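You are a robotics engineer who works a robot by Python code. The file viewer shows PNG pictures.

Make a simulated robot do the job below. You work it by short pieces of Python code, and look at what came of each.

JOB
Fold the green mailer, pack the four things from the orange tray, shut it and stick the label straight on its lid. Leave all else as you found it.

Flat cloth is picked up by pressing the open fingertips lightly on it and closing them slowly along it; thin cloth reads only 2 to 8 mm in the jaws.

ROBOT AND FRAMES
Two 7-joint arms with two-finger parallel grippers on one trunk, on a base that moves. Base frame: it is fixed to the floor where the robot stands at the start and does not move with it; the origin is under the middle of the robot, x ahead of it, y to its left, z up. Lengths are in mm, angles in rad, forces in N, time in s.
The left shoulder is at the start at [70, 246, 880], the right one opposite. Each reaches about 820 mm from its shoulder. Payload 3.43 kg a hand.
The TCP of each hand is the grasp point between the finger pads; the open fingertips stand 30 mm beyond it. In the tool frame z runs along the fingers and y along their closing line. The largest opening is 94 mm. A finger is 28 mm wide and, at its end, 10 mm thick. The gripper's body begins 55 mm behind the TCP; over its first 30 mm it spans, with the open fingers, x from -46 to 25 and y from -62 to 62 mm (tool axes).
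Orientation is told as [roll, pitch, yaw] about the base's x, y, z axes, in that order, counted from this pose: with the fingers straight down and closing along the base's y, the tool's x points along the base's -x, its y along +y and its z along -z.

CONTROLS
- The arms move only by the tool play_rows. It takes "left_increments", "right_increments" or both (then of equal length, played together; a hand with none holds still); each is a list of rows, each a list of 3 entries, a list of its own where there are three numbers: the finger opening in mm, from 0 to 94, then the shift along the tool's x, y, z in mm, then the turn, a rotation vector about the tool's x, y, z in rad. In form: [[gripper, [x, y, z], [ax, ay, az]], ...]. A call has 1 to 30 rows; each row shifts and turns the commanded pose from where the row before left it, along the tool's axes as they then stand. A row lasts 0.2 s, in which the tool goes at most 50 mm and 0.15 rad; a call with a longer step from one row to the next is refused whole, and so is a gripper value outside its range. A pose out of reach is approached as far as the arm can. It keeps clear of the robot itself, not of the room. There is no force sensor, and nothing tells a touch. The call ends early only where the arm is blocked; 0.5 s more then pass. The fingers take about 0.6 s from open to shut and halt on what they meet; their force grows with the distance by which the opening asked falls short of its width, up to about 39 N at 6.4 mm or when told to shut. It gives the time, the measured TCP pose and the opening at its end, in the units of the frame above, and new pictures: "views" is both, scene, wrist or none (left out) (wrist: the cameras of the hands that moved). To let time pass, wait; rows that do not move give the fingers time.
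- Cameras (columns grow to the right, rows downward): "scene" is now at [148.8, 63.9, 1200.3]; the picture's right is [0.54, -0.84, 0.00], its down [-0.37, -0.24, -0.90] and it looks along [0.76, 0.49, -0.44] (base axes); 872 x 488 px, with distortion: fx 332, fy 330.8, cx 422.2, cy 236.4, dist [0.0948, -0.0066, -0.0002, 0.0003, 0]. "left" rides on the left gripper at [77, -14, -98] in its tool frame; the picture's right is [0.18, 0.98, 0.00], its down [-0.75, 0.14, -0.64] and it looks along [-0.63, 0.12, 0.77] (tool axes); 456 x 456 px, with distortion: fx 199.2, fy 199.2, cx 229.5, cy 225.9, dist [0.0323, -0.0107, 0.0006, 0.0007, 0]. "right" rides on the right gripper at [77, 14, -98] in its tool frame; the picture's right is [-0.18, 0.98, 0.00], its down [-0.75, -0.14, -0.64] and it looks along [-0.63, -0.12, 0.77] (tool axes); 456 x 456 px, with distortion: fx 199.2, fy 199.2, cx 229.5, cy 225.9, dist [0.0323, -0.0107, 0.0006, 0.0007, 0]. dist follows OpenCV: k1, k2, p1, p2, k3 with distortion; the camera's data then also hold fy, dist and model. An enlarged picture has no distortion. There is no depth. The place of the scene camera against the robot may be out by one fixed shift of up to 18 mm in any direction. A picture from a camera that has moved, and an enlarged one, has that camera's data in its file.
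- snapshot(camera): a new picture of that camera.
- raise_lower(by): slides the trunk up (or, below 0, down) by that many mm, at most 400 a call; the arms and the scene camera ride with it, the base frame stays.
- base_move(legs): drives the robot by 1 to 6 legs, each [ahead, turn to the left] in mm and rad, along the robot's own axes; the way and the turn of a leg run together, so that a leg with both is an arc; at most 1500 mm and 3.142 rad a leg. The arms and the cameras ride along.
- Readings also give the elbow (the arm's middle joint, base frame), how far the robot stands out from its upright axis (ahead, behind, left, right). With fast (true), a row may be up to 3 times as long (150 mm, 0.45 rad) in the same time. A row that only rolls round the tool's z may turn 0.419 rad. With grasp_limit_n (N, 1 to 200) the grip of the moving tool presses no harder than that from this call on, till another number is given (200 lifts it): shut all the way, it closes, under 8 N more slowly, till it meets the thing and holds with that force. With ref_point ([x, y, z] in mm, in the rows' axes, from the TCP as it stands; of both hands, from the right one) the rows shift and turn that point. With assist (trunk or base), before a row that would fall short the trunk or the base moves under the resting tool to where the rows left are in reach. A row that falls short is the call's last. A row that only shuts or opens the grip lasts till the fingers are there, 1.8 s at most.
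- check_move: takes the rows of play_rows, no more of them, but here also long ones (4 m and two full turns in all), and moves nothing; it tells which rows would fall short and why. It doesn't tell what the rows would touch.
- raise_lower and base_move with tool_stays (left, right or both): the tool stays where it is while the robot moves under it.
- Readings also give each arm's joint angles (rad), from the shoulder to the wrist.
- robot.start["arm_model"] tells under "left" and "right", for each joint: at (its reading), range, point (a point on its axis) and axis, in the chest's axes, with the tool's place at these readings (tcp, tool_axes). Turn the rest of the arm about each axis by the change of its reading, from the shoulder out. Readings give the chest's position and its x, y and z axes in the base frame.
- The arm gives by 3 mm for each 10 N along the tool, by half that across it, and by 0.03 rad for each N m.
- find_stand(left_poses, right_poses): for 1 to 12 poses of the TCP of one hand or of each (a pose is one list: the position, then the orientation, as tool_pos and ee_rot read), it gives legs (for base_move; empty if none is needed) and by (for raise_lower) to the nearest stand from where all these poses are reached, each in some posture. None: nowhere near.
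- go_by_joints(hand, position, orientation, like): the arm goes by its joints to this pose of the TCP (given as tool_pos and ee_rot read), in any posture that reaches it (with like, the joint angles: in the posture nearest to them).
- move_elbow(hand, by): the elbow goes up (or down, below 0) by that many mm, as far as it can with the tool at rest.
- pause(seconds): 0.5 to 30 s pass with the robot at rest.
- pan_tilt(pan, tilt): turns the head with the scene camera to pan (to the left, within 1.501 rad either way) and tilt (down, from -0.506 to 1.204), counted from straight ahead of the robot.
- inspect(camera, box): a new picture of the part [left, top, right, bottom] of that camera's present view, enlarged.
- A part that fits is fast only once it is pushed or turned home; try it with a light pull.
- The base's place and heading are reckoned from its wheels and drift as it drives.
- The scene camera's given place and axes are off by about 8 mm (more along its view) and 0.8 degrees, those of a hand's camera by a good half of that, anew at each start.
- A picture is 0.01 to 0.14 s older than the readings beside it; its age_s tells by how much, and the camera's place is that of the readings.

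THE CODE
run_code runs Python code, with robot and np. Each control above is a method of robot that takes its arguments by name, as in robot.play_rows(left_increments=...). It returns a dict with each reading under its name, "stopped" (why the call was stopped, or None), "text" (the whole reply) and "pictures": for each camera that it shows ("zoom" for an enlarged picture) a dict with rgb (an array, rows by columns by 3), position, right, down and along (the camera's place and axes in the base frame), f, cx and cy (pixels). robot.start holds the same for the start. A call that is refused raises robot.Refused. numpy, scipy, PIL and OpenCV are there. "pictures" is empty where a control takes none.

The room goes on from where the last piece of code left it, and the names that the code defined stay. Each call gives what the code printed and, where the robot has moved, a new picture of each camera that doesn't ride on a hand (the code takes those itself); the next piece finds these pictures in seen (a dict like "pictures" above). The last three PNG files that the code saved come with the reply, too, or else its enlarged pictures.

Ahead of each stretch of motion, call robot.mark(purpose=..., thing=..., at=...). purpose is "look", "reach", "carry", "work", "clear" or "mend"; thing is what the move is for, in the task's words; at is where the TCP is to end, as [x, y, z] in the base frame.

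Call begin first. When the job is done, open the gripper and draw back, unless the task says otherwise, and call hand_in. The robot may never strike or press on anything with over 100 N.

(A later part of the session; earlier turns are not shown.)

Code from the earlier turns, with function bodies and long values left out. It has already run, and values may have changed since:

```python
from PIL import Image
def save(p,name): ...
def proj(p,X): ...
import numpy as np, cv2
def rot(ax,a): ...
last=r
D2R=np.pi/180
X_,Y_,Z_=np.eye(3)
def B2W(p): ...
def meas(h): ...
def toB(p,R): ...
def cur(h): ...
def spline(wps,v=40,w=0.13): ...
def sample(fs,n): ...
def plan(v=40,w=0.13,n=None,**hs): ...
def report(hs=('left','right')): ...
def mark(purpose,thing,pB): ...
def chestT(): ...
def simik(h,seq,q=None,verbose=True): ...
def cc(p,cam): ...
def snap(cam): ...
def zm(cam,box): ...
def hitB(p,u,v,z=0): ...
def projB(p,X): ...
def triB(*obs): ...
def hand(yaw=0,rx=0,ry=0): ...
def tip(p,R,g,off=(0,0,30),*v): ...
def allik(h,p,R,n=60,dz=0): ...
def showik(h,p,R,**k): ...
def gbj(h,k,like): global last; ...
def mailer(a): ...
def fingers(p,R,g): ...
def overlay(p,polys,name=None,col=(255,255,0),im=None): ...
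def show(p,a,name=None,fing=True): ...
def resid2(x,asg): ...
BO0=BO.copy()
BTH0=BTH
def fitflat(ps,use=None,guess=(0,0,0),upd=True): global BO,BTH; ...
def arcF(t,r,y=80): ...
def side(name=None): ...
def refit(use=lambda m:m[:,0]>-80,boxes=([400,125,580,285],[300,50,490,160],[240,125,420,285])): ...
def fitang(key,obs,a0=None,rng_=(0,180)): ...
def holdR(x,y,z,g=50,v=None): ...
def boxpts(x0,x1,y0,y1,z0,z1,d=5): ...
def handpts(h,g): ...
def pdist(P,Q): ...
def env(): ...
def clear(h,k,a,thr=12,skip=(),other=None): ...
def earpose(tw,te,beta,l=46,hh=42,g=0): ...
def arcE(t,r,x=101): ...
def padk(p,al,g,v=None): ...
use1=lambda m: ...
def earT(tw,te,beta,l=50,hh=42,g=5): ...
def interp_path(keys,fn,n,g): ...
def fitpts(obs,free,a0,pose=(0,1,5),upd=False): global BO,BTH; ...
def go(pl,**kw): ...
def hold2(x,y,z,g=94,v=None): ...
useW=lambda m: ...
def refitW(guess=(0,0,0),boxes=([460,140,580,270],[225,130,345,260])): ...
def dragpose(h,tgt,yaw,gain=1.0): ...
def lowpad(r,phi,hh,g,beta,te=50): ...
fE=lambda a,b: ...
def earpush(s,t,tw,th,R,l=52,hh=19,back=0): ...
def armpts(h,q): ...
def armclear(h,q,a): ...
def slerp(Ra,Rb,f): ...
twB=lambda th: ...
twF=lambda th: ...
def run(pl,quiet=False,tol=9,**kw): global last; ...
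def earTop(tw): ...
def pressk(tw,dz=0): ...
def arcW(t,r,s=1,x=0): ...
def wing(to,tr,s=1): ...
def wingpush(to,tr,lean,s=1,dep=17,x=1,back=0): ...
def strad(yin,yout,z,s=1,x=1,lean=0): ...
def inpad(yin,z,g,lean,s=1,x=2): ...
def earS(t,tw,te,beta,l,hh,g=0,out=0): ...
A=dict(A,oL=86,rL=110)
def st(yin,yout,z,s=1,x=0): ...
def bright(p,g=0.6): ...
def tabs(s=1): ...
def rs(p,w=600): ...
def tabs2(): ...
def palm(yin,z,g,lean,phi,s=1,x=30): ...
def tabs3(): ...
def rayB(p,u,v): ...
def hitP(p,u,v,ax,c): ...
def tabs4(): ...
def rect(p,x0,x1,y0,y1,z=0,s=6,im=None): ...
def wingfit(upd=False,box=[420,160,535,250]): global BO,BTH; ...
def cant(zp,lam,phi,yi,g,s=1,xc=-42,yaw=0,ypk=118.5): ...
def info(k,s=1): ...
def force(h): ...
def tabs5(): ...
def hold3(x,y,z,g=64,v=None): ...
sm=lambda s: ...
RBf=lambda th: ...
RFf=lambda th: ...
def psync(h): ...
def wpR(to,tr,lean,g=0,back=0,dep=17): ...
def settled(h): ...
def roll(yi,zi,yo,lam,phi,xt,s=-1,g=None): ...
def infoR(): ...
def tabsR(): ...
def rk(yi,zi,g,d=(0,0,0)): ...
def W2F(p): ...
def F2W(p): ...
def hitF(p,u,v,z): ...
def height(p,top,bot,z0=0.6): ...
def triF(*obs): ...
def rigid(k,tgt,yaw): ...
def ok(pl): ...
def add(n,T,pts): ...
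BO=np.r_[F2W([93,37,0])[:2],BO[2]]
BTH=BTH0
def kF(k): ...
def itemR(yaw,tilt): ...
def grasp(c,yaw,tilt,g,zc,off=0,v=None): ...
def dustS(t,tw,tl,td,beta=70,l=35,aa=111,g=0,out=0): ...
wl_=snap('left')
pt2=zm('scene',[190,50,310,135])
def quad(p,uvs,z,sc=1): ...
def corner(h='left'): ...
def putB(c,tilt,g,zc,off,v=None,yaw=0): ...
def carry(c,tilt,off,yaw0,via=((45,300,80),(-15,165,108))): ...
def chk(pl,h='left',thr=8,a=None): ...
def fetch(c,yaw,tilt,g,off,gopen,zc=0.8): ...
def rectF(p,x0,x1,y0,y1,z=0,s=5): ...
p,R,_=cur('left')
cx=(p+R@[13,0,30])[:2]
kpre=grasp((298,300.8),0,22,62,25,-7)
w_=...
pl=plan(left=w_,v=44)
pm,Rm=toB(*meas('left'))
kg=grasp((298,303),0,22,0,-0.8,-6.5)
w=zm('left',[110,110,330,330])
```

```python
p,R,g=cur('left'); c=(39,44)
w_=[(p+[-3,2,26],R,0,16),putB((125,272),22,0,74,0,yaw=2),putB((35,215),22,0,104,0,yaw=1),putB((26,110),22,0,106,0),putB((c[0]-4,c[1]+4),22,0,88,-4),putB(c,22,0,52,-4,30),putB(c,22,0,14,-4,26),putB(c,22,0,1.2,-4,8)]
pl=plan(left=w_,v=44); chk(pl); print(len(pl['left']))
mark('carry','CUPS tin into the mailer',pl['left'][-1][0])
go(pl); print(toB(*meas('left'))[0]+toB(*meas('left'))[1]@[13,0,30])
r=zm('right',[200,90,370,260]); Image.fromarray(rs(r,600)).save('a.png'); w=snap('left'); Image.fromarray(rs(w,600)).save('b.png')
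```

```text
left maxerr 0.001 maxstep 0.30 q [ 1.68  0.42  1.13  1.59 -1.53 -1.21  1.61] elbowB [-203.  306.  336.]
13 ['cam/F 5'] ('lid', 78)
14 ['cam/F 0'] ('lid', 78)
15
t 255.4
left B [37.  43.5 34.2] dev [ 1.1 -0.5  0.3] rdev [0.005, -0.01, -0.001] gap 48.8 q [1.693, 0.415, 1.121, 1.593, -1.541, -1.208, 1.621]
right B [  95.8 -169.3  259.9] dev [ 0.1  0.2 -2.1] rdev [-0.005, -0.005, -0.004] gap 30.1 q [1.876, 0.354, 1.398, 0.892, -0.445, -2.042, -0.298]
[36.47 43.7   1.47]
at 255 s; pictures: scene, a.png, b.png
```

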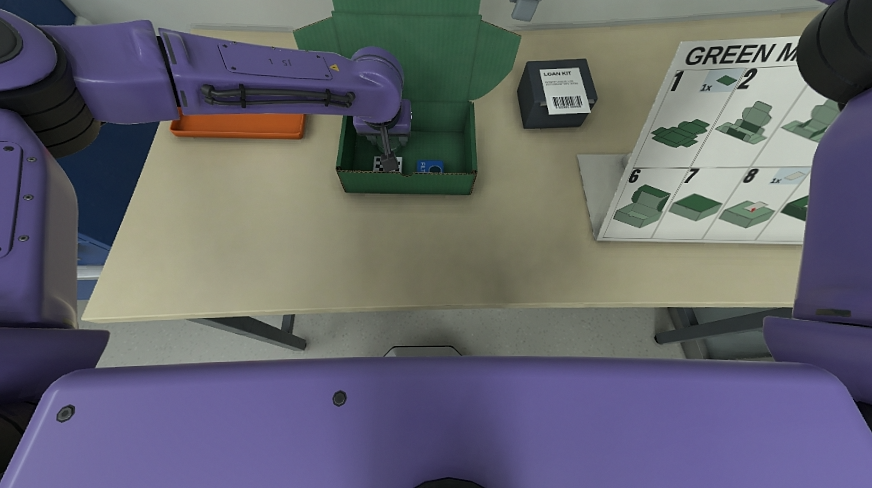

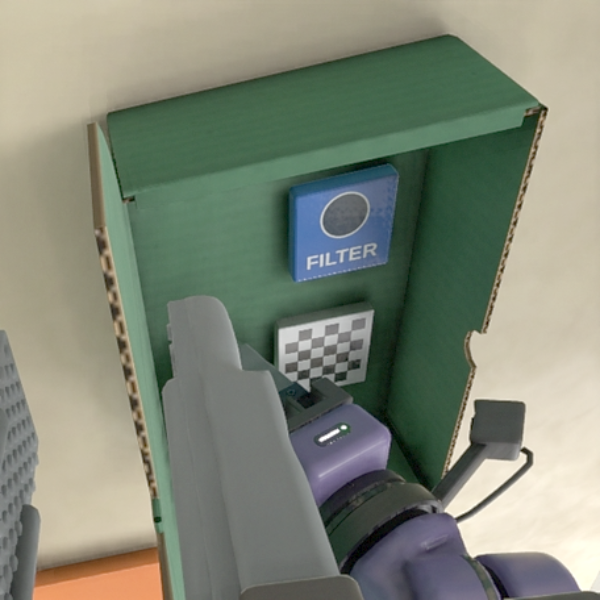

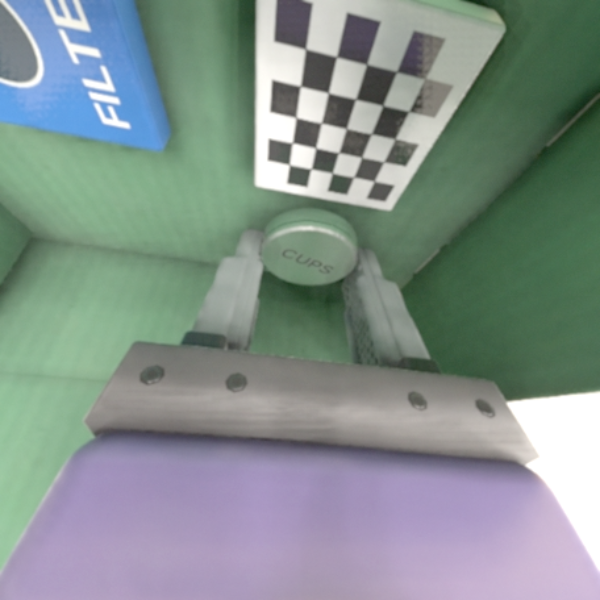

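```python
p,R,_=cur('left'); cx=(p+R@[13,0,30])[:2]
kpre=grasp((333,402),-14,37,84,24,-7)
w_=[(p+[-2,0,30],R,62,24),putB((cx[0]-8,cx[1]+12),22,64,98,0),putB((30,165),26,70,108,0,yaw=-3),putB((115,300),34,80,84,0,yaw=-9),grasp((333,402),-14,37,84,50,-28),(*kpre,18)]
pl=plan(left=w_,v=44); chk(pl); print(len(pl['left']),ok({'left':pl['left']+[grasp((333,402),-14,37,84,-1,-5)]}))
Image.fromarray(rectF(pt2,290,390,340,470,14,5)).save('b.png')
mark('clear','CUPS tin in the mailer',pl['left'][3][0]); go({'left':[(p,R,62)]},quiet=True)
mark('reach','yellow TILES box in the orange tray',kpre[0])
go(pl); print(corner())
w=zm('left',[100,100,340,340]); Image.fromarray(rs(w,800)).save('a.png')
Image.fromarray(rectF(w,290,390,340,470,13,5)).save('c.png')
```

```text
left maxerr 0.001 maxstep 0.26 q [ 1.42  0.6   1.45  0.58 -1.01 -0.86 -0.15] elbowB [-227.  352.  275.]
15 True
t 260.5
left B [210.9 376.2  58.9] dev [ 0.7 -1.   3.6] rdev [0.004, -0.009, -0.005] gap 83.6 q [1.429, 0.607, 1.436, 0.593, -1.007, -0.846, -0.155]
right B [  95.7 -169.1  259.9] dev [ 0.   0.5 -2.1] rdev [-0.005, -0.005, -0.004] gap 30.1 q [1.873, 0.356, 1.398, 0.895, -0.45, -2.037, -0.3]
[327.1 402.7  27.6]
at 260 s; pictures: scene, b.png, a.png, c.png
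```

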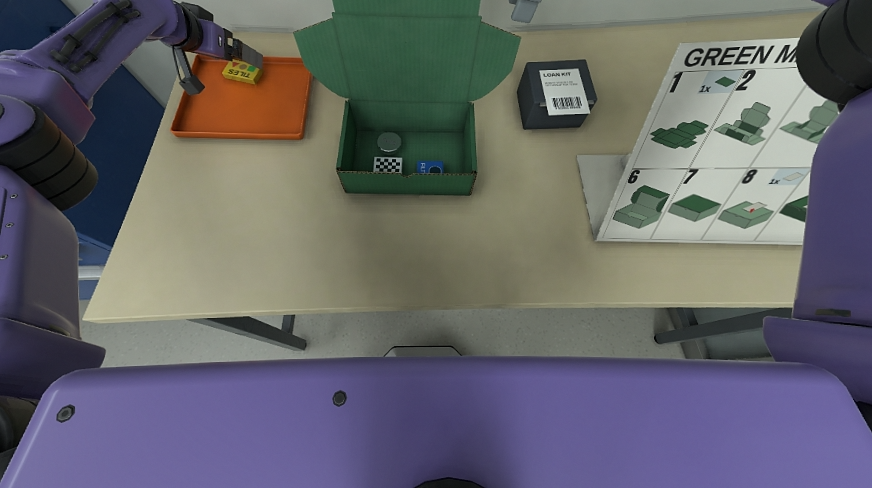

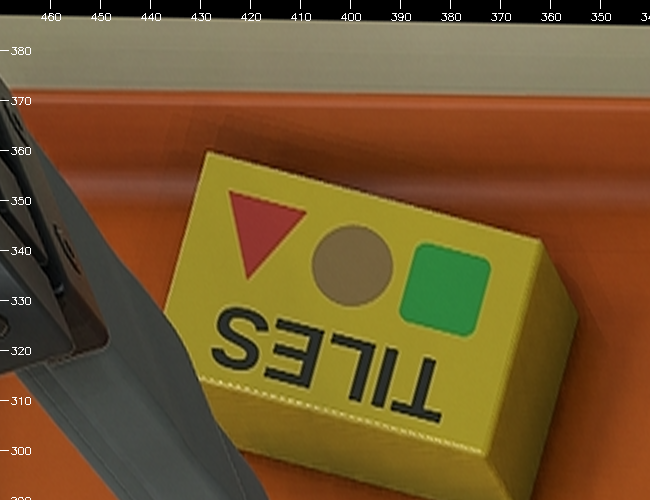

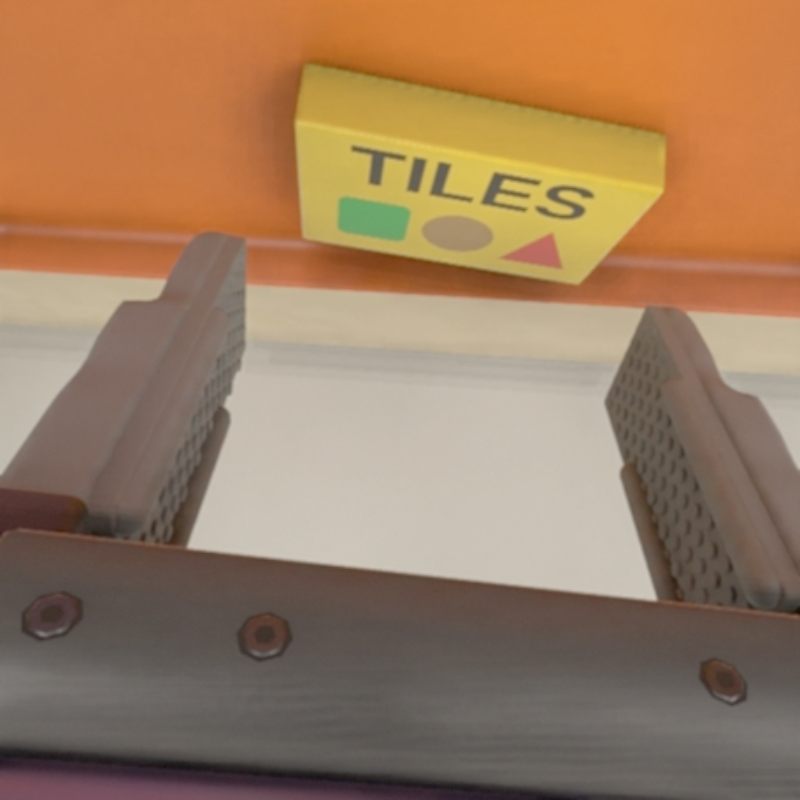

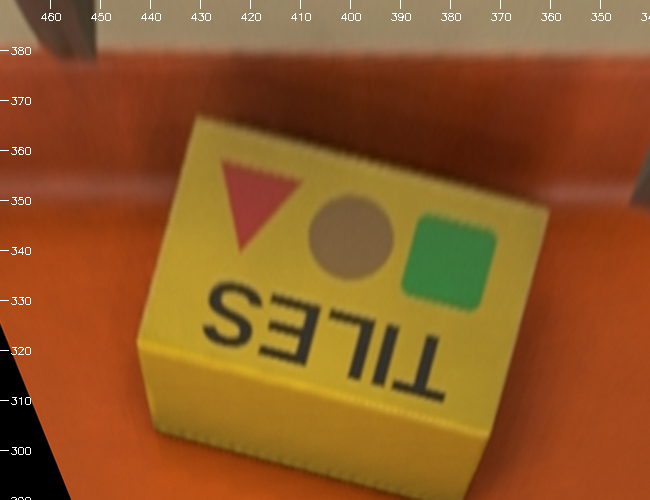

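```python
kg=grasp((331.5,402.2),-14.3,37,84,-1.6,-5.5)
go(plan(left=[grasp((331.5,402.2),-14.3,37,84,10,-6),(*kg,6)],v=14),quiet=True,tol=7); print(corner())
go({'left':[(kg[0],kg[1],0)]},grasp_limit_n=22); print(corner())
w=zm('left',[100,100,340,340]); Image.fromarray(rs(w,600)).save('a.png')
p,R,g=cur('left'); c=(24,-43)
w_=[(p+[-4,0,26],R,0,16),putB((150,345),37,0,66,0,yaw=-9),putB((50,240),37,0,100,0,yaw=-5),putB((22,90),37,0,104,0),putB((c[0]-3,c[1]+8),37,0,92,-4),putB(c,37,0,52,-4,30),putB(c,37,0,14,-4,26),putB(c,37,0,1.2,-4,8)]
pl=plan(left=w_,v=44); chk(pl); print(len(pl['left']))
k=pl['left'][-1]; print('cam',k[0]+k[1]@[77,-14,-98],'palm',k[0]+k[1]@[25,0,-55],k[0]+k[1]@[25,0,-75])
```

```text
[327.9 402.5   4. ]
t 262.4
left B [211.9 376.3  35.2] dev [ 1.7 -0.9  5.5] rdev [0.004, -0.01, 0.0] gap 68.7 q [1.372, 0.546, 1.461, 0.476, -0.96, -0.826, -0.251]
right B [  95.5 -169.2  260. ] dev [-0.2  0.4 -2. ] rdev [-0.005, -0.005, -0.004] gap 30.1 q [1.873, 0.356, 1.398, 0.895, -0.45, -2.037, -0.3]
[328.2 402.7   4. ]
left maxerr 0.001 maxstep 0.36 q [ 1.68  0.2   1.08  1.65 -1.87 -1.28  2.09] elbowB [-188.  244.  336.]
17 ['cam/F 4'] ('lid', 144)
18 ['cam/F 5'] ('lid', 143)
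19 ['cam/F 5'] ('lid', 143)
20
cam [-108.14  -57.     64.91] palm [-40.74 -43.    61.86] [-52.77 -43.    77.83]
at 262 s; pictures: scene, a.png
```

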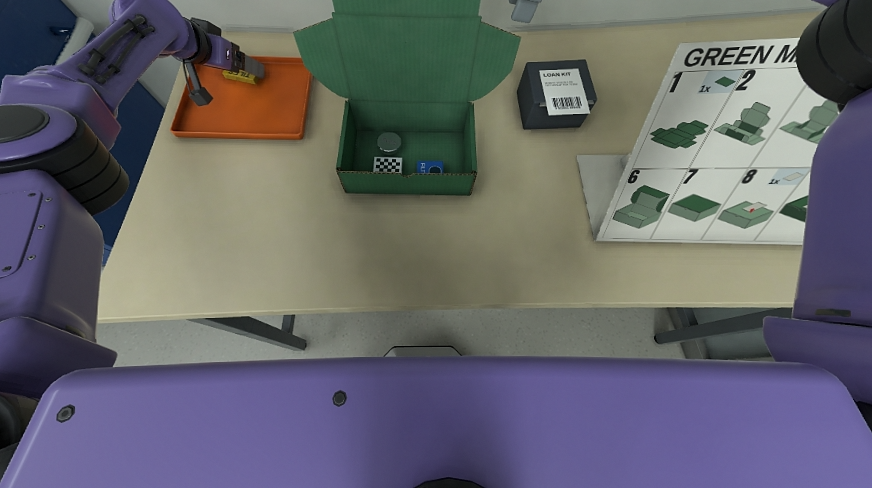

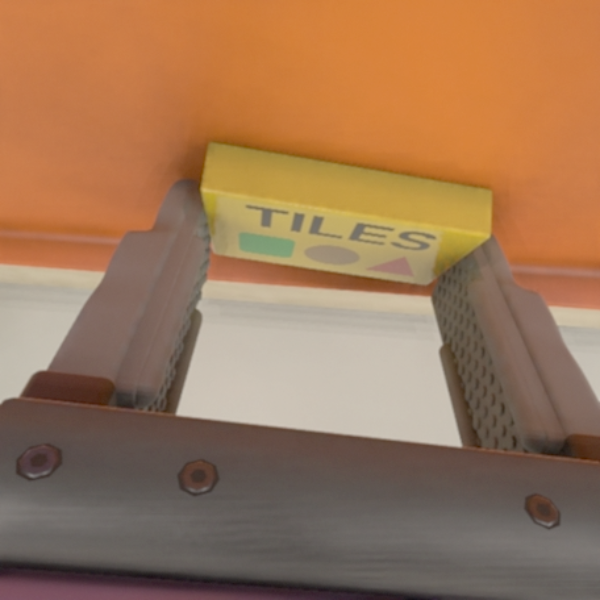

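```python
c=(26,-43)
w_=[(p+[-4,0,26],R,0,16),putB((150,345),37,0,66,0,yaw=-9),putB((50,240),37,0,100,0,yaw=-5),putB((22,90),37,0,104,0),putB((c[0]-4,c[1]+8),37,0,92,-4),putB(c,37,0,52,-4,30),putB(c,37,0,15,-4,26),putB(c,37,0,2.6,-4,8)]
pl=plan(left=w_,v=44)
mark('carry','yellow TILES box into the mailer',pl['left'][-1][0])
go(pl); print(toB(*meas('left'))[0]+toB(*meas('left'))[1]@[13,0,30])
r=zm('right',[200,90,370,260]); Image.fromarray(rs(r,700)).save('a.png')
```

```text
t 266.8
left B [ 15.5 -43.2  35.1] dev [ 1.1 -0.2  0.7] rdev [0.002, -0.012, -0.006] gap 68.2 q [1.644, 0.229, 1.141, 1.662, -1.885, -1.333, 2.066]
right B [  95.8 -169.3  260.1] dev [ 0.1  0.2 -1.9] rdev [-0.005, -0.005, -0.004] gap 30.1 q [1.881, 0.349, 1.4, 0.883, -0.436, -2.054, -0.295]
[ 23.52 -43.22   3.38]
at 267 s; pictures: scene, a.png
```

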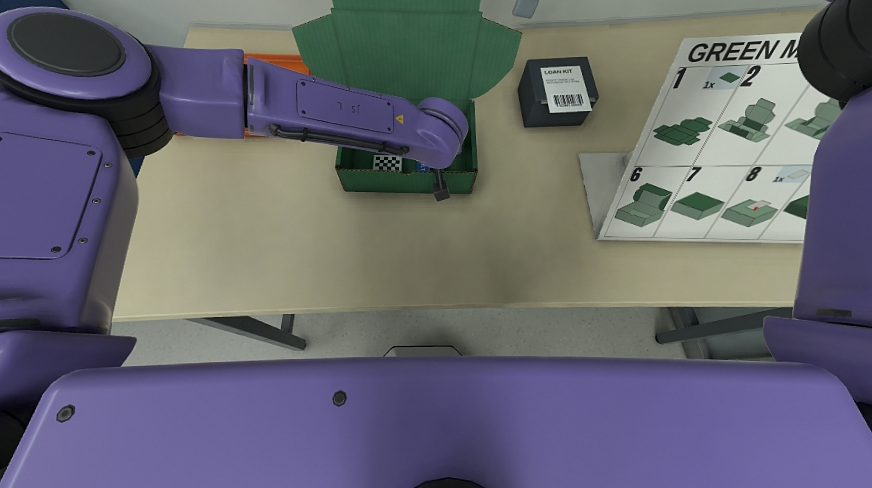

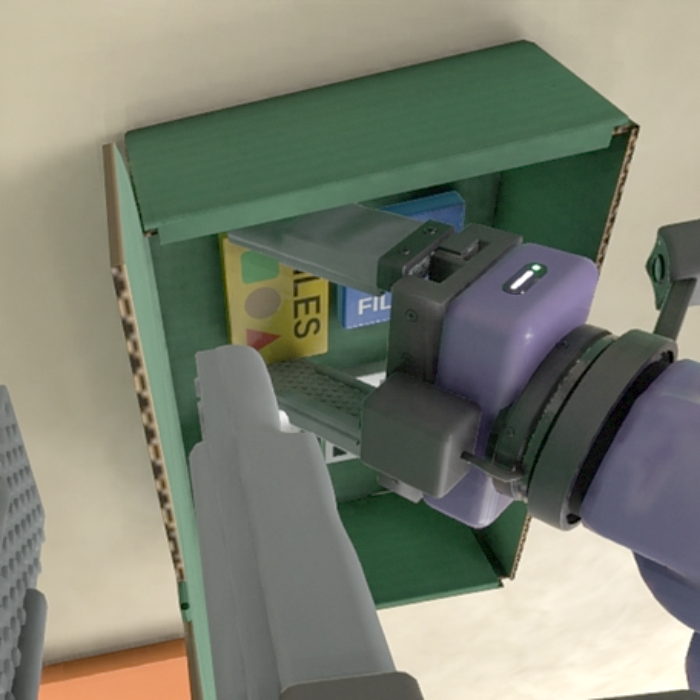

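```python
p,R,_=cur('left'); cx=(p+R@[13,0,30])[:2]
kpL=dustS(1,86,0,0,80,45,111,30,48)
w_=[(p+[-2,0,30],R,77,24),putB((cx[0]-6,cx[1]+14),34,70,100,0),tip([8,60,170],hand(-30,rx=-3,ry=-18),50),tip([35,140,232],hand(-70,rx=-8,ry=-4),34),kpL]
pl=plan(left=w_,v=44,w=0.14); chk(pl); print(len(pl['left']))
mark('clear','yellow TILES box in the mailer',pl['left'][3][0]); go({'left':[(p,R,77)]},quiet=True)
mark('reach','left dust flap of the green mailer',kpL[0])
go(pl,grasp_limit_n=200)
wl_=zm('left',[130,60,330,260]); wr_=zm('right',[130,60,330,260]); Image.fromarray(np.vstack([np.hstack([bright(wl_)['rgb'],bright(wr_)['rgb']]),np.hstack([show(bright(wl_),A),show(bright(wr_),A)])])).save('a.png')
pw=zm('scene',[270,0,545,205]); show(bright(pw),A,'b.png'); save(bright(pw),'c.png')
```

```text
left maxerr 0.000 maxstep 0.33 q [ 1.79  0.38  1.61  0.78 -0.51 -2.25 -0.34] elbowB [-205.  294.  372.]
15
t 271.6
left B [ 93.6 168.3 265.6] dev [-2.1 -1.2  3.6] rdev [-0.001, -0.01, -0.006] gap 30.7 q [1.796, 0.401, 1.592, 0.813, -0.515, -2.224, -0.347]
right B [  95.5 -169.3  260. ] dev [-0.2  0.3 -2. ] rdev [-0.005, -0.005, -0.004] gap 30.1 q [1.88, 0.351, 1.4, 0.887, -0.44, -2.049, -0.297]
at 272 s; pictures: scene, a.png, b.png, c.png
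```

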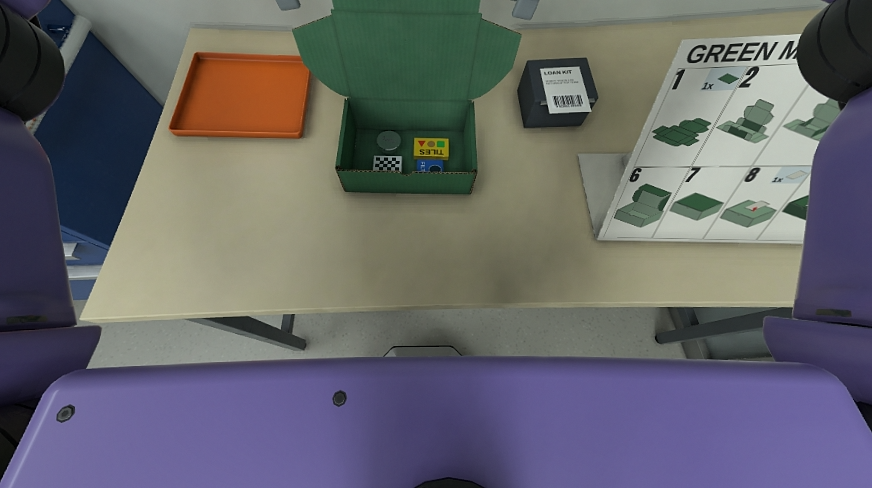

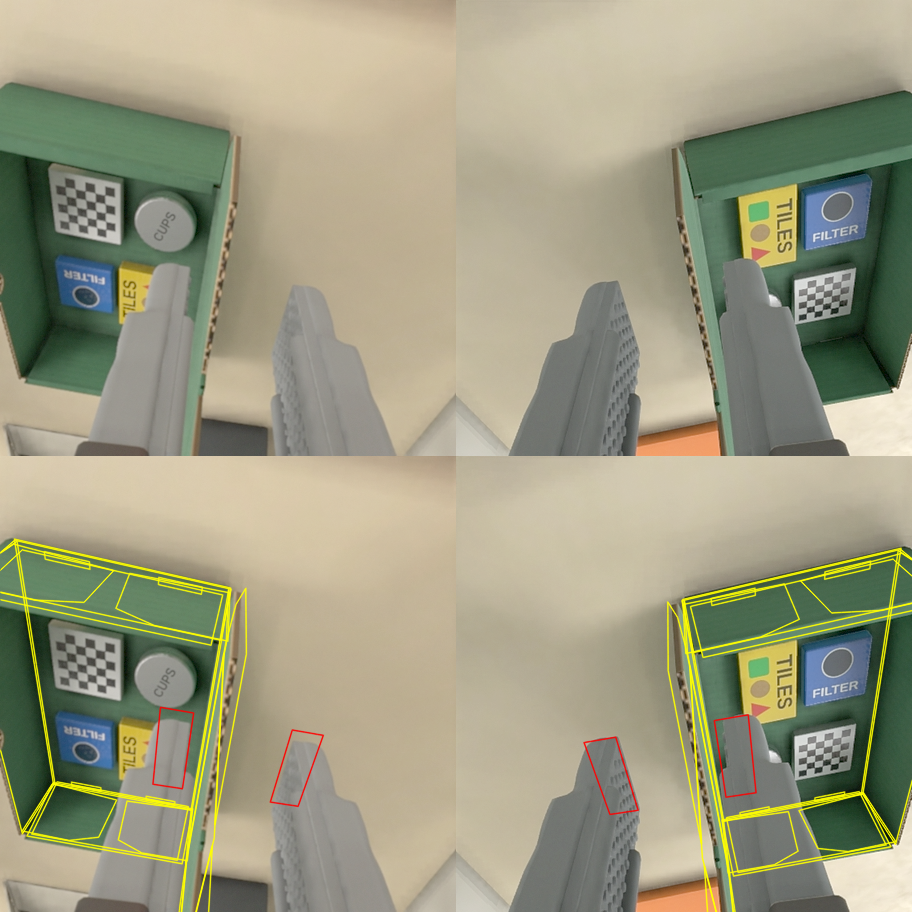

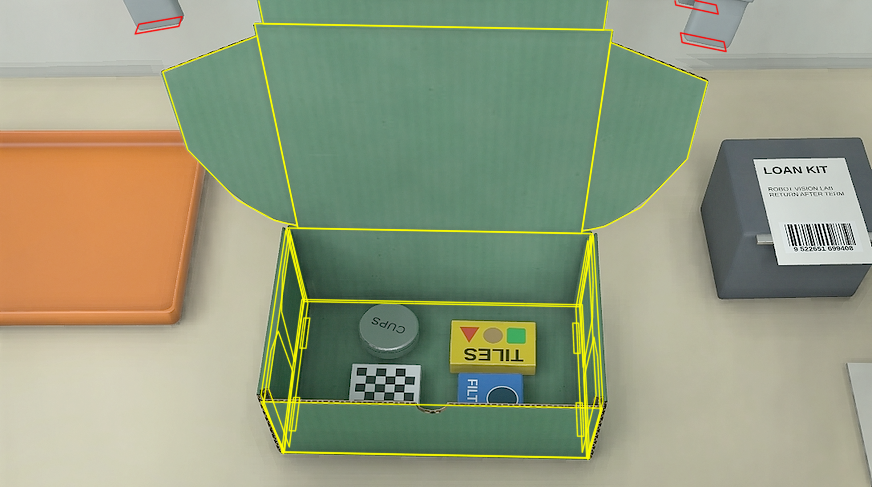

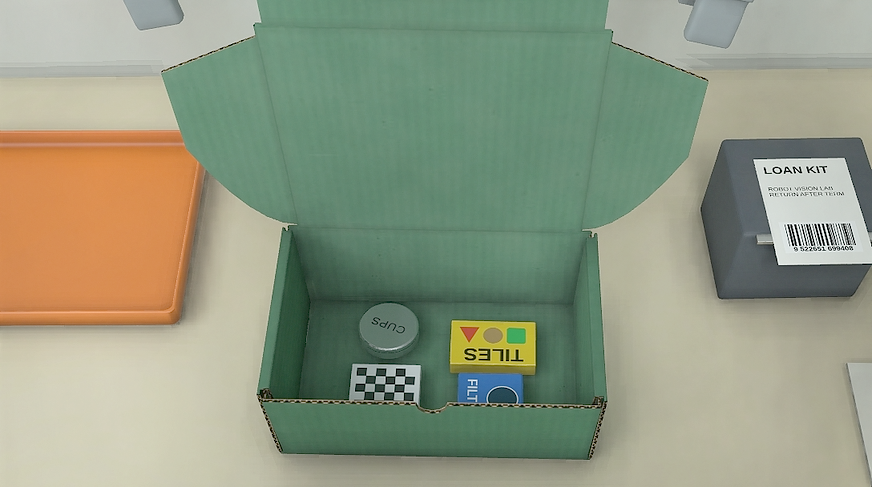

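```python
obs=[(wl_,'dL',3,(236,136)),(wl_,'dL',4,(231,206)),(wr_,'dR',3,(221,149)),(wr_,'dR',4,(225,218)),(pw,'dL',4,(162,72)),(pw,'dR',4,(708,81)),(pw,'lid',2,(255,24)),(pw,'lid',1,(612,30)),(pw,'dL',3,(187,149)),(pw,'dR',3,(688,159)),(pw,'B',2,(289,226)),(pw,'B',1,(591,231)),(pw,'base',3,(281,452)),(pw,'base',0,(589,459)),(pw,'F',2,(263,398)),(pw,'F',1,(602,403))]
M,a,t=fitpts(obs,['lid','dL','dR','F','B'],A,upd=True); A.update({k:float(a[k]) for k in ('lid','dL','dR','F','B')})
TW=A['B']; TL=A['lid']; print(W2F(BO),(BTH-BTH0)/D2R)
def both(tl,td,g=0,out=0,dx=0,be=81):
    ks={h:dustS(t_,TW,tl,td if td is not None else A['dL' if t_>0 else 'dR'],be,45,111.5,g,out) for h,t_ in (('left',1),('right',-1))}
    return {h:(k[0]+[dx,0,0],k[1],k[2]) for h,k in ks.items()}
S1=[both(TL,None,30,36),both(TL,None,26,22),both(TL,None,22,9),both(TL,None,16,1),both(TL,None,8,0),both(TL,None,0,0),both(TL,None,0,0)]
tds=[3,10,18,26,34,42,50,58,66,74,82,89,94,96.5]
S2=[both(TL,td) for td in tds]
tls=[4,10,17,24,31,38,44,49,53]; 
S3=[both(TL+tl,np.interp(tl,[0,25,45],[97,96,92]),dx=np.interp(tl,[0,53],[0,0])) for tl in tls]
def topl(S): return {h:[s[h] for s in S] for h in ('left','right')}
allp=topl(S1+S2+S3); print(ok(allp))
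for h in allp:
    Q=simik(h,allp[h]); print(h,np.round([q[3] for q in Q[-5:]],2),np.abs(np.array(Q)).max(0).round(2))
st_=[(TL,0)]*len(S1)+[(TL,td) for td in tds]+[(TL+tl,94) for tl in tls]
for i,((tl,td),s) in enumerate(zip(st_,S1+S2+S3)):
    a_=dict(A,lid=tl,dL=td,dR=td); c1=clear('left',s['left'],a_,thr=10,skip=('f/dL',),other=s['right']); c2=clear('right',s['right'],a_,thr=10,skip=('f/dR',))
    if c1 or c2: print(i,c1,c2)
print(S3[-1]['left'][0],S3[-1]['right'][0],[armclear('right',q,dict(A,lid=-90))[1] for q in Q[::3]])
```

```text
pose [-0.2 -0.4  0.   0.   0.   0. ] {'lid': 2.3, 'dL': 3.7, 'dR': 3.6, 'F': 87.6, 'B': 84.4} res [2.3 3.8 2.9 2.6 2.4 3.  0.6 0.4 2.7 2.  1.4 1.2 0.4 1.  1.1 0.5]
[92.33 37.3   0.5 ] -2.45977860218571
True
left maxerr 0.001 maxstep 0.24 q [ 1.96  0.8   0.89  2.39 -2.33 -1.52  2.41] elbowB [-272.  403.  378.]
left [2.15 2.26 2.33 2.37 2.39] [2.12 0.82 1.57 2.39 2.33 2.16 2.41]
right maxerr 0.001 maxstep 0.27 q [ 2.38  0.09  0.65  2.29 -2.04 -1.31  2.93] elbowB [-244. -290.  508.]
right [2.07 2.17 2.24 2.27 2.29] [2.48 0.47 1.38 2.29 2.04 1.99 2.93]
[-55.12 109.27 127.73] [ -55.12 -109.27  127.73] [111, 90, 90, 97, 114, 136, 159, 171, 191, 211]
at 272 s; pictures: scene
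```

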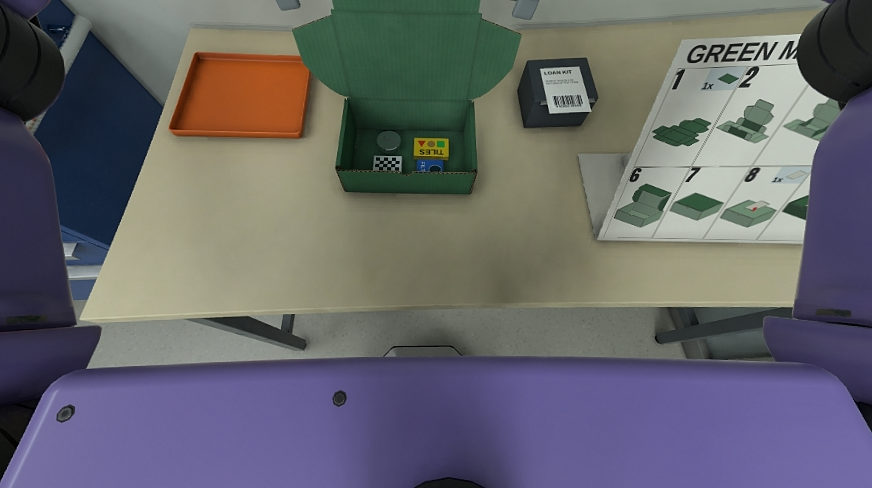

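```python
def offs(S,zl,zr=1.8): 
    zl=np.broadcast_to(zl,len(S)) if np.isscalar(zl) else np.linspace(*zl,len(S))
    return {'left':[(s['left'][0]+[0.8,0.5,z],*s['left'][1:]) for s,z in zip(S,zl)],'right':[(s['right'][0]+[0.3,-0.6,zr],*s['right'][1:]) for s in S]}
mark('reach','dust flaps of the green mailer',S1[-1]['left'][0])
go(offs(S1,-3.0),grasp_limit_n=200,tol=8)
assert 1<last['left_finger_gap']<3.5 and 1<last['right_finger_gap']<3.5
pw=zm('scene',[270,0,545,205]); save(bright(pw),'a.png')
mark('work','dust flaps of the green mailer',S2[-1]['left'][0])
go(offs(S2,(-3.0,-2.0)),tol=10)
A.update(dL=96,dR=96)
wl_=zm('left',[130,40,350,260]); wr_=zm('right',[106,40,326,260]); Image.fromarray(np.hstack([bright(wl_)['rgb'],bright(wr_)['rgb']])).save('b.png')
pw=zm('scene',[290,0,525,205]); show(bright(pw),A,'c.png')
```

```text
t 274.6
left B [ 89.4 161.2 213.5] dev [-0.9  0.1  0.9] rdev [0.003, -0.005, -0.006] gap 1.8 q [1.723, 0.469, 1.581, 0.974, -0.649, -2.063, -0.312]
right B [  87.7 -159.8  216.8] dev [-2.1  1.4 -0.6] rdev [-0.001, -0.005, -0.005] gap 1.7 q [1.852, 0.401, 1.351, 1.037, -0.545, -1.883, -0.255]
t 278.1
left B [ 43.6 104.7 217.8] dev [-0.6 -1.2  1.6] rdev [0.002, -0.006, -0.007] gap 1.8 q [2.0, 0.487, 1.222, 1.398, -0.73, -1.742, 1.45]
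right B [  41.5 -103.9  217.6] dev [-2.2  2.1 -2.4] rdev [-0.003, -0.009, 0.001] gap 1.7 q [2.183, 0.267, 0.958, 1.351, -0.536, -1.539, 1.436]
at 278 s; pictures: scene, a.png, b.png, c.png
```

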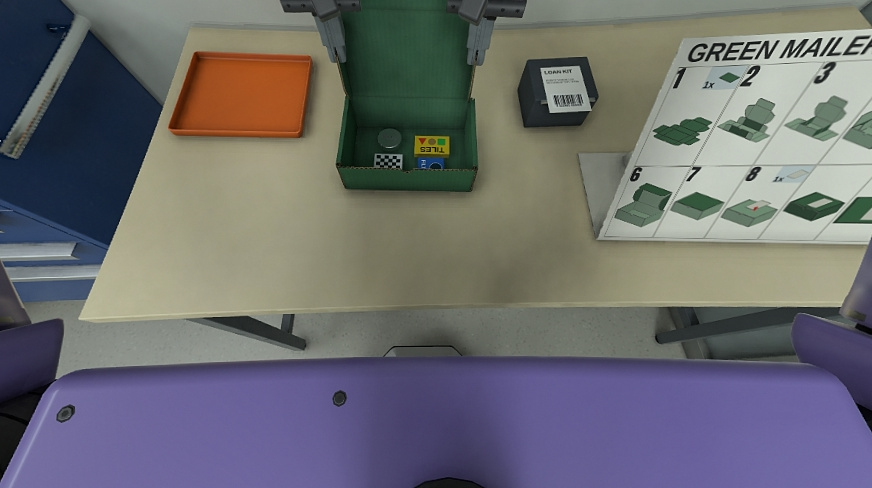

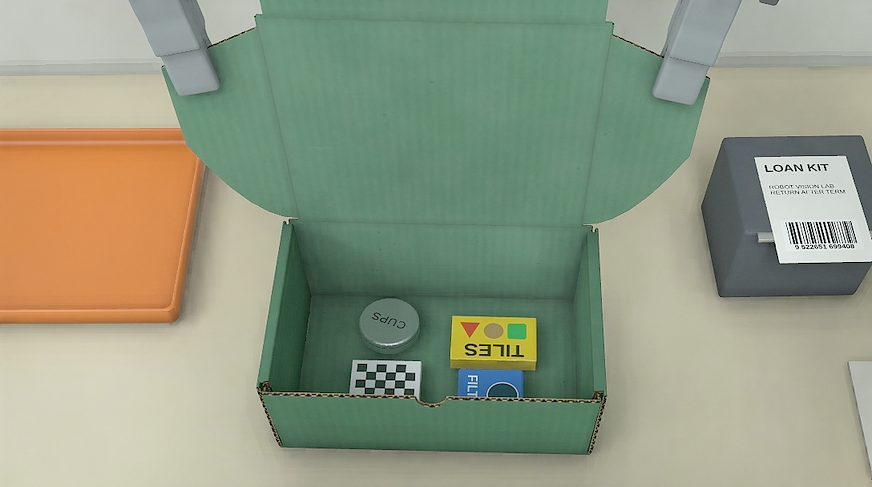

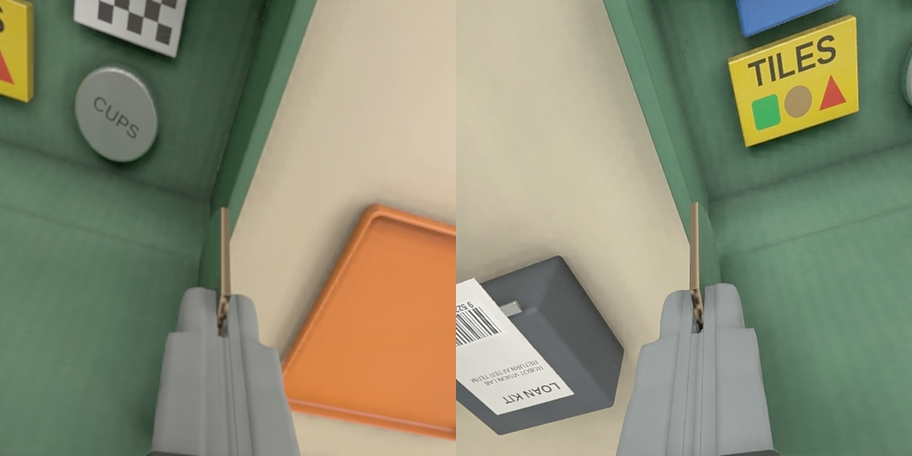

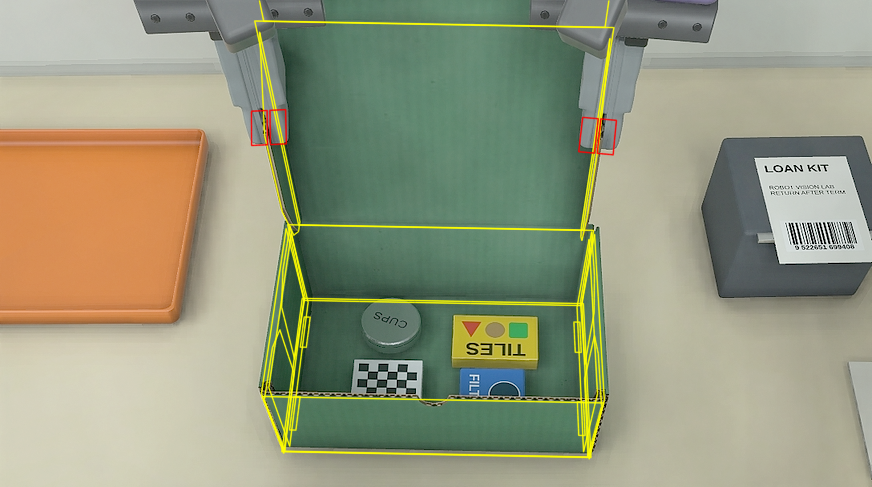

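```python
P3=offs(S3,(-2.0,-1.0))
mark('work','lid of the green mailer',S3[-1]['left'][0])
go({h:P3[h][:4] for h in P3},tol=8)
A.update(lid=TL+24)
wl_=zm('left',[130,40,350,260]); wr_=zm('right',[106,40,326,260]); Image.fromarray(np.hstack([bright(wl_)['rgb'],bright(wr_)['rgb']])).save('b.png')
pw=zm('scene',[310,40,505,205]); save(bright(pw),'c.png')
```

```text
t 279.6
left B [-11.3 105.6 189.2] dev [-0.6 -0.7  1.9] rdev [-0.002, -0.006, -0.01] gap 1.8 q [2.07, 0.754, 1.155, 2.018, -1.382, -1.405, 1.78]
right B [ -14.7 -103.4  189.8] dev [-3.5  3.  -0.9] rdev [-0.005, -0.006, 0.001] gap 1.7 q [2.414, 0.353, 0.829, 1.957, -1.206, -1.079, 1.881]
at 280 s; pictures: scene, b.png, c.png
```

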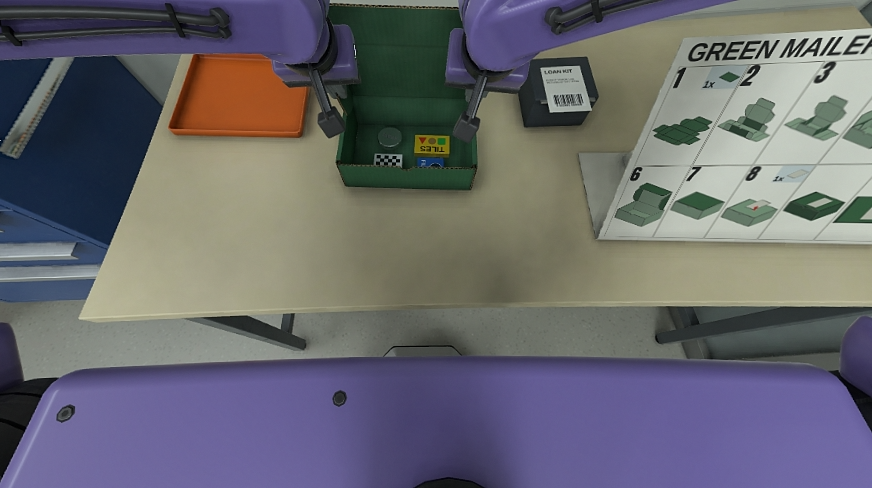

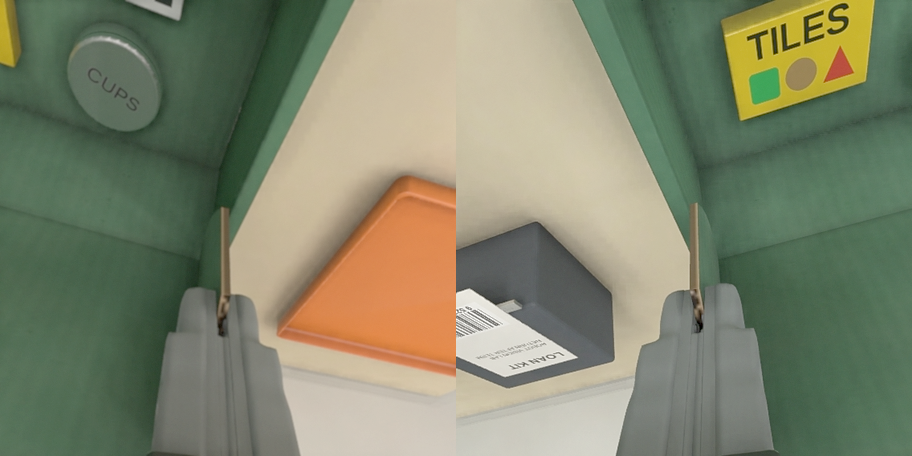

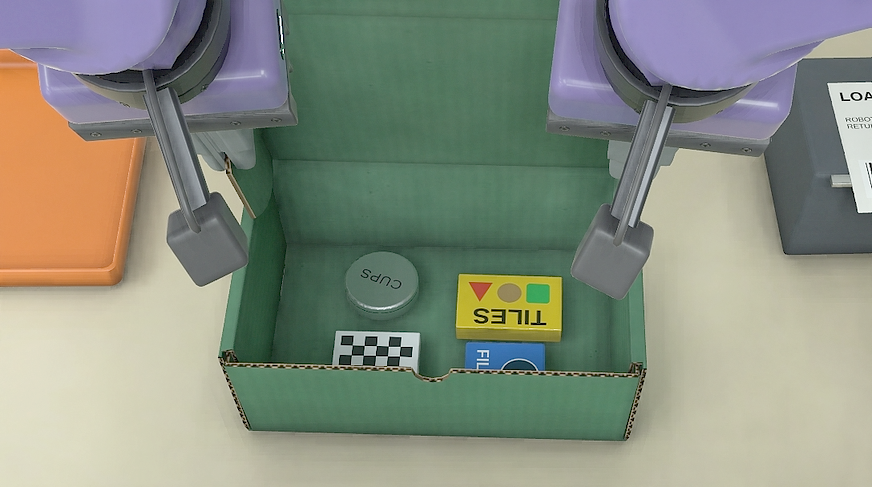

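```python
go({h:[(k[0]+[0,0,-1.2],*k[1:]) for k in P3[h][4:]] for h in P3},tol=9)
A.update(lid=TL+53,dL=91,dR=91)
wl_=snap('left'); wr_=snap('right'); Image.fromarray(np.vstack([np.hstack([bright(wl_)['rgb'],bright(wr_)['rgb']]),np.hstack([show(bright(wl_),A),show(bright(wr_),A)])])).save('b.png')
pw=zm('scene',[290,40,525,215]); show(bright(pw),A,'c.png')
```

```text
t 281.1
left B [-54.4 109.9 126. ] dev [-0.1  0.1  0.4] rdev [0.002, -0.01, -0.009] gap 1.8 q [1.885, 0.836, 0.948, 2.384, -2.358, -1.538, 2.375]
right B [ -55.5 -108.2  127.4] dev [-0.7  1.6 -1. ] rdev [0.001, -0.006, -0.007] gap 1.7 q [2.363, 0.101, 0.665, 2.288, -2.028, -1.354, 2.937]
at 281 s; pictures: scene, b.png, c.png
```

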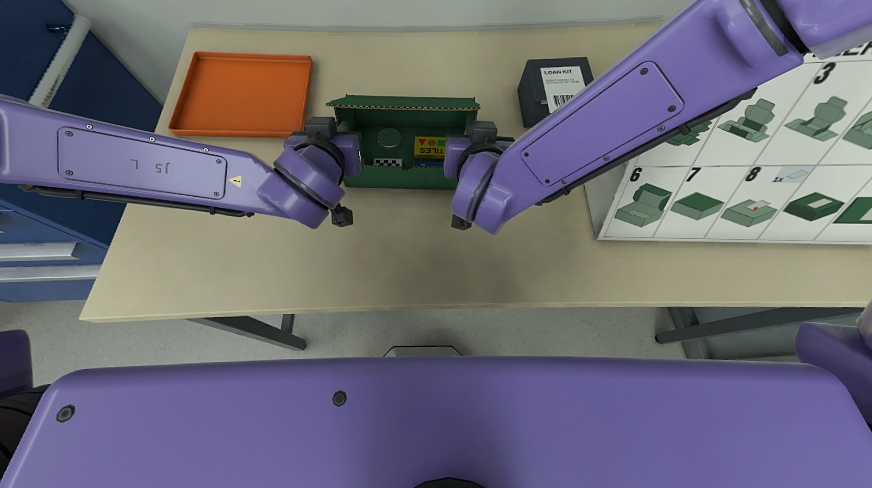

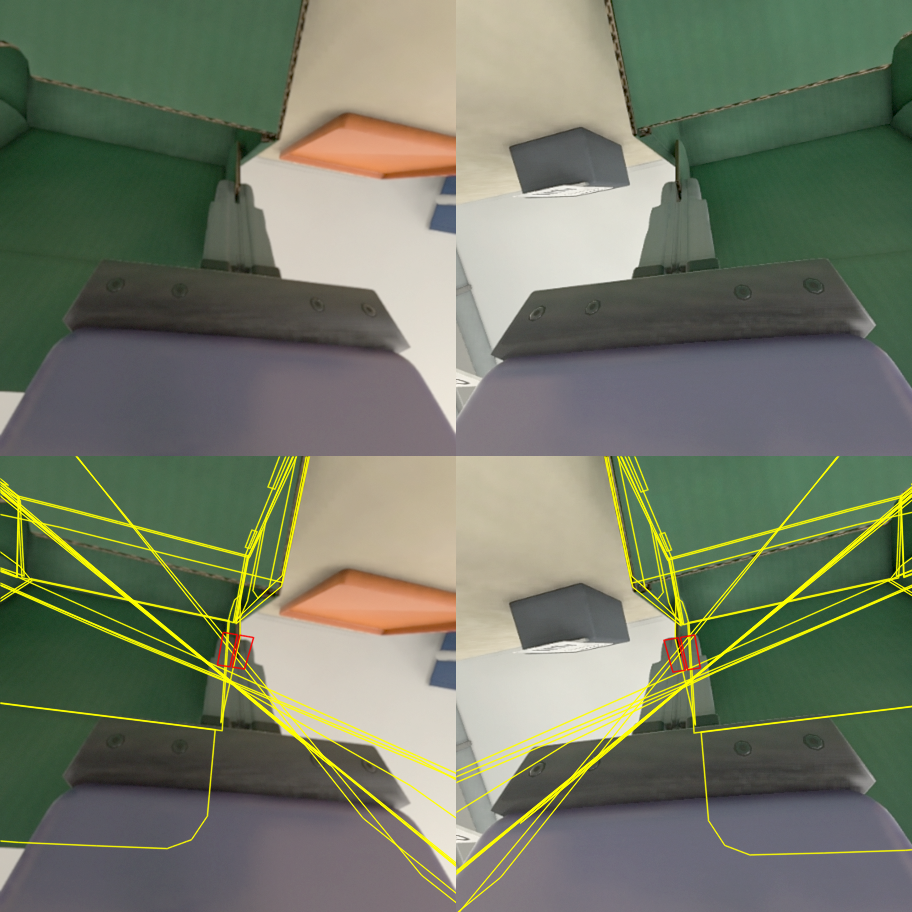

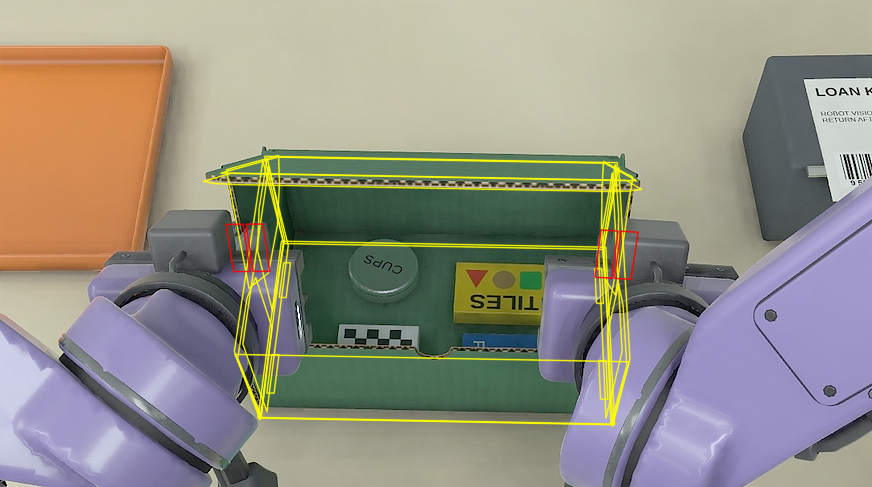

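```python
BO=B2W([6.5,0,0]); A.update(B=86,lid=90+51-86,dL=90,dR=90)
def lidgeo(th,be,tw=86):
    H=np.array([77.3+76*np.cos(tw*D2R),0,-1.2+76*np.sin(tw*D2R)]); u=np.array([-np.sin(th*D2R),0,np.cos(th*D2R)]); C=H+152*u
    e=(90-th-be)*D2R; d=np.array([-np.cos(e),0,np.sin(e)]); n=np.array([np.sin(e),0,np.cos(e)]); return C,d,n
def forkR(lam): return rot(Y_,-lam*D2R)@hand(90)
GF=24; YF=55
def fork(th,be,lam,up=0,back=0,y=YF):
    """far finger's pad corner on the tuck's face, near pad on its edge"""
    C,d,n=lidgeo(th,be); R=forkR(lam); c=-R[:,1] if R[0,1]<0 else R[:,1]   # closing direction, away from me
    El=C+70*d-1.2*n; dd=((El@c+GF)-(C+1.2*n)@c)/(d@c); P=C+1.2*n+dd*d
    return (P-c*(GF/2+back)+[0,y,0]-R[:,2]*(30+up),R,GF),dd
RS_=hand(0,rx=-25,ry=5)
def stopk(dx,y=85,z=45): return tip([98.5+dx,y,z],RS_,0)
cl=cur('left'); cr=cur('right')
kf=fork(49,0,-16,up=24,back=5)[0]
wl=[(cl[0]-cl[1][:,2]*23,cl[1],14,14),tip([-50,146,128],hand(0,rx=-6,ry=-46),8,(0,0,30),24),tip([10,182,116],hand(0,rx=-16,ry=-18),0),tip([108,160,84],hand(0,rx=-24,ry=3),0),stopk(14,88,48)]
wr=[(cr[0]-cr[1][:,2]*23,cr[1],14,14),tip([-54,-146,130],hand(8,rx=6,ry=-48),14,(0,0,30),24),tip([-62,-158,190],hand(30,rx=4,ry=-26),18),tip([-80,-90,250],hand(62,ry=-5),24),tip([-84,5,255],hand(86,ry=10),24),kf]
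fl,Tl=spline([cl]+wl,36,0.14); fr,Tr=spline([cr]+wr,40,0.14); n=int(np.ceil(max(Tl,Tr)*1.05))
pl=sample({'left':lambda s:fl(min(1,s*n/np.ceil(Tl*1.15))),'right':fr},n); print(len(pl['left']),Tl,Tr,ok(pl))
for h in pl: chk(pl,h,thr=7)
print(fork(51,0,-16)[1],fork(58,45,33)[1],clear('left',stopk(0),A,thr=12))
```

```text
18 12.482523063560235 17.106889904841523 True
left maxerr 0.001 maxstep 0.34 q [ 1.58  0.21  1.19  0.56 -0.3  -1.62  0.66] elbowB [-193.  247.  303.]
0 ['f+/dL 4', 'f-/dL 3'] ('T', 101)
2 ['f-/dL 6'] ('T', 104)
3 ['body/T 6'] ('T', 105)
right maxerr 0.001 maxstep 0.45 q [ 2.12 -0.16  1.09  0.95  0.1  -2.03  0.08] elbowB [-221. -209.  449.]
0 ['f+/dR 4', 'f-/dR 5'] ('T', 104)
44.946090501175924 45.33326202281701 ['f+/B 5', 'f+/eBL 5', 'f+/lid 5', 'f+/dL 7', 'f+/oL 10', 'f-/B 5', 'f-/lid 5', 'f-/dL 12']
at 281 s; pictures: scene
```

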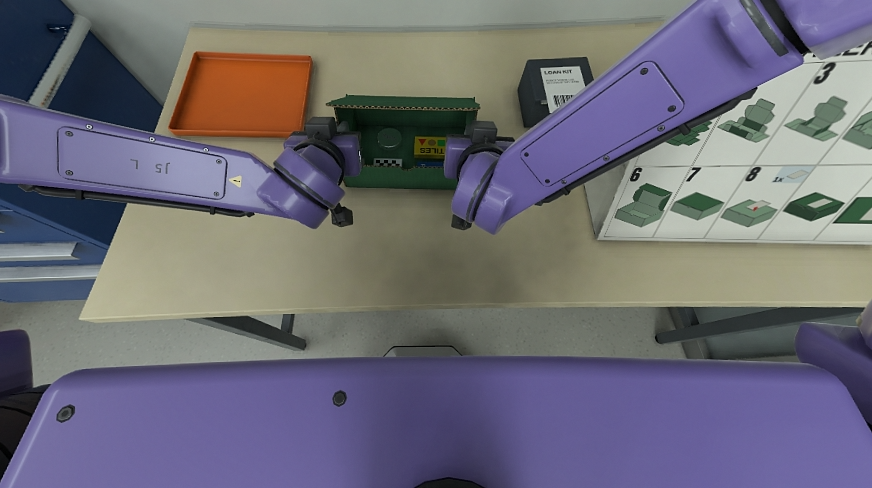

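```python
mark('clear','dust flaps of the green mailer',pl['left'][3][0])
go({'left':[(cl[0],cl[1],14)]+pl['left'][:4],'right':[(cr[0],cr[1],14)]+pl['right'][:4]},tol=8)
wl_=snap('left'); wr_=snap('right'); Image.fromarray(np.hstack([bright(wl_)['rgb'],bright(wr_)['rgb']])).save('b.png')
pw=zm('scene',[290,40,525,215]); show(bright(pw),A,'c.png')
```

```text
t 283.3
left B [-72.5 145.6 147.8] dev [-0.7 -2.2 -1. ] rdev [-0.001, -0.009, -0.003] gap 7.3 q [2.065, 1.086, 0.946, 2.428, -2.075, -1.25, 1.981]
right B [ -78.1 -149.   154.7] dev [-2.1  1.9 -0.5] rdev [-0.003, -0.005, -0.006] gap 13.5 q [2.594, 0.367, 0.572, 2.4, -2.0, -0.915, 2.353]
at 283 s; pictures: scene, b.png, c.png
```

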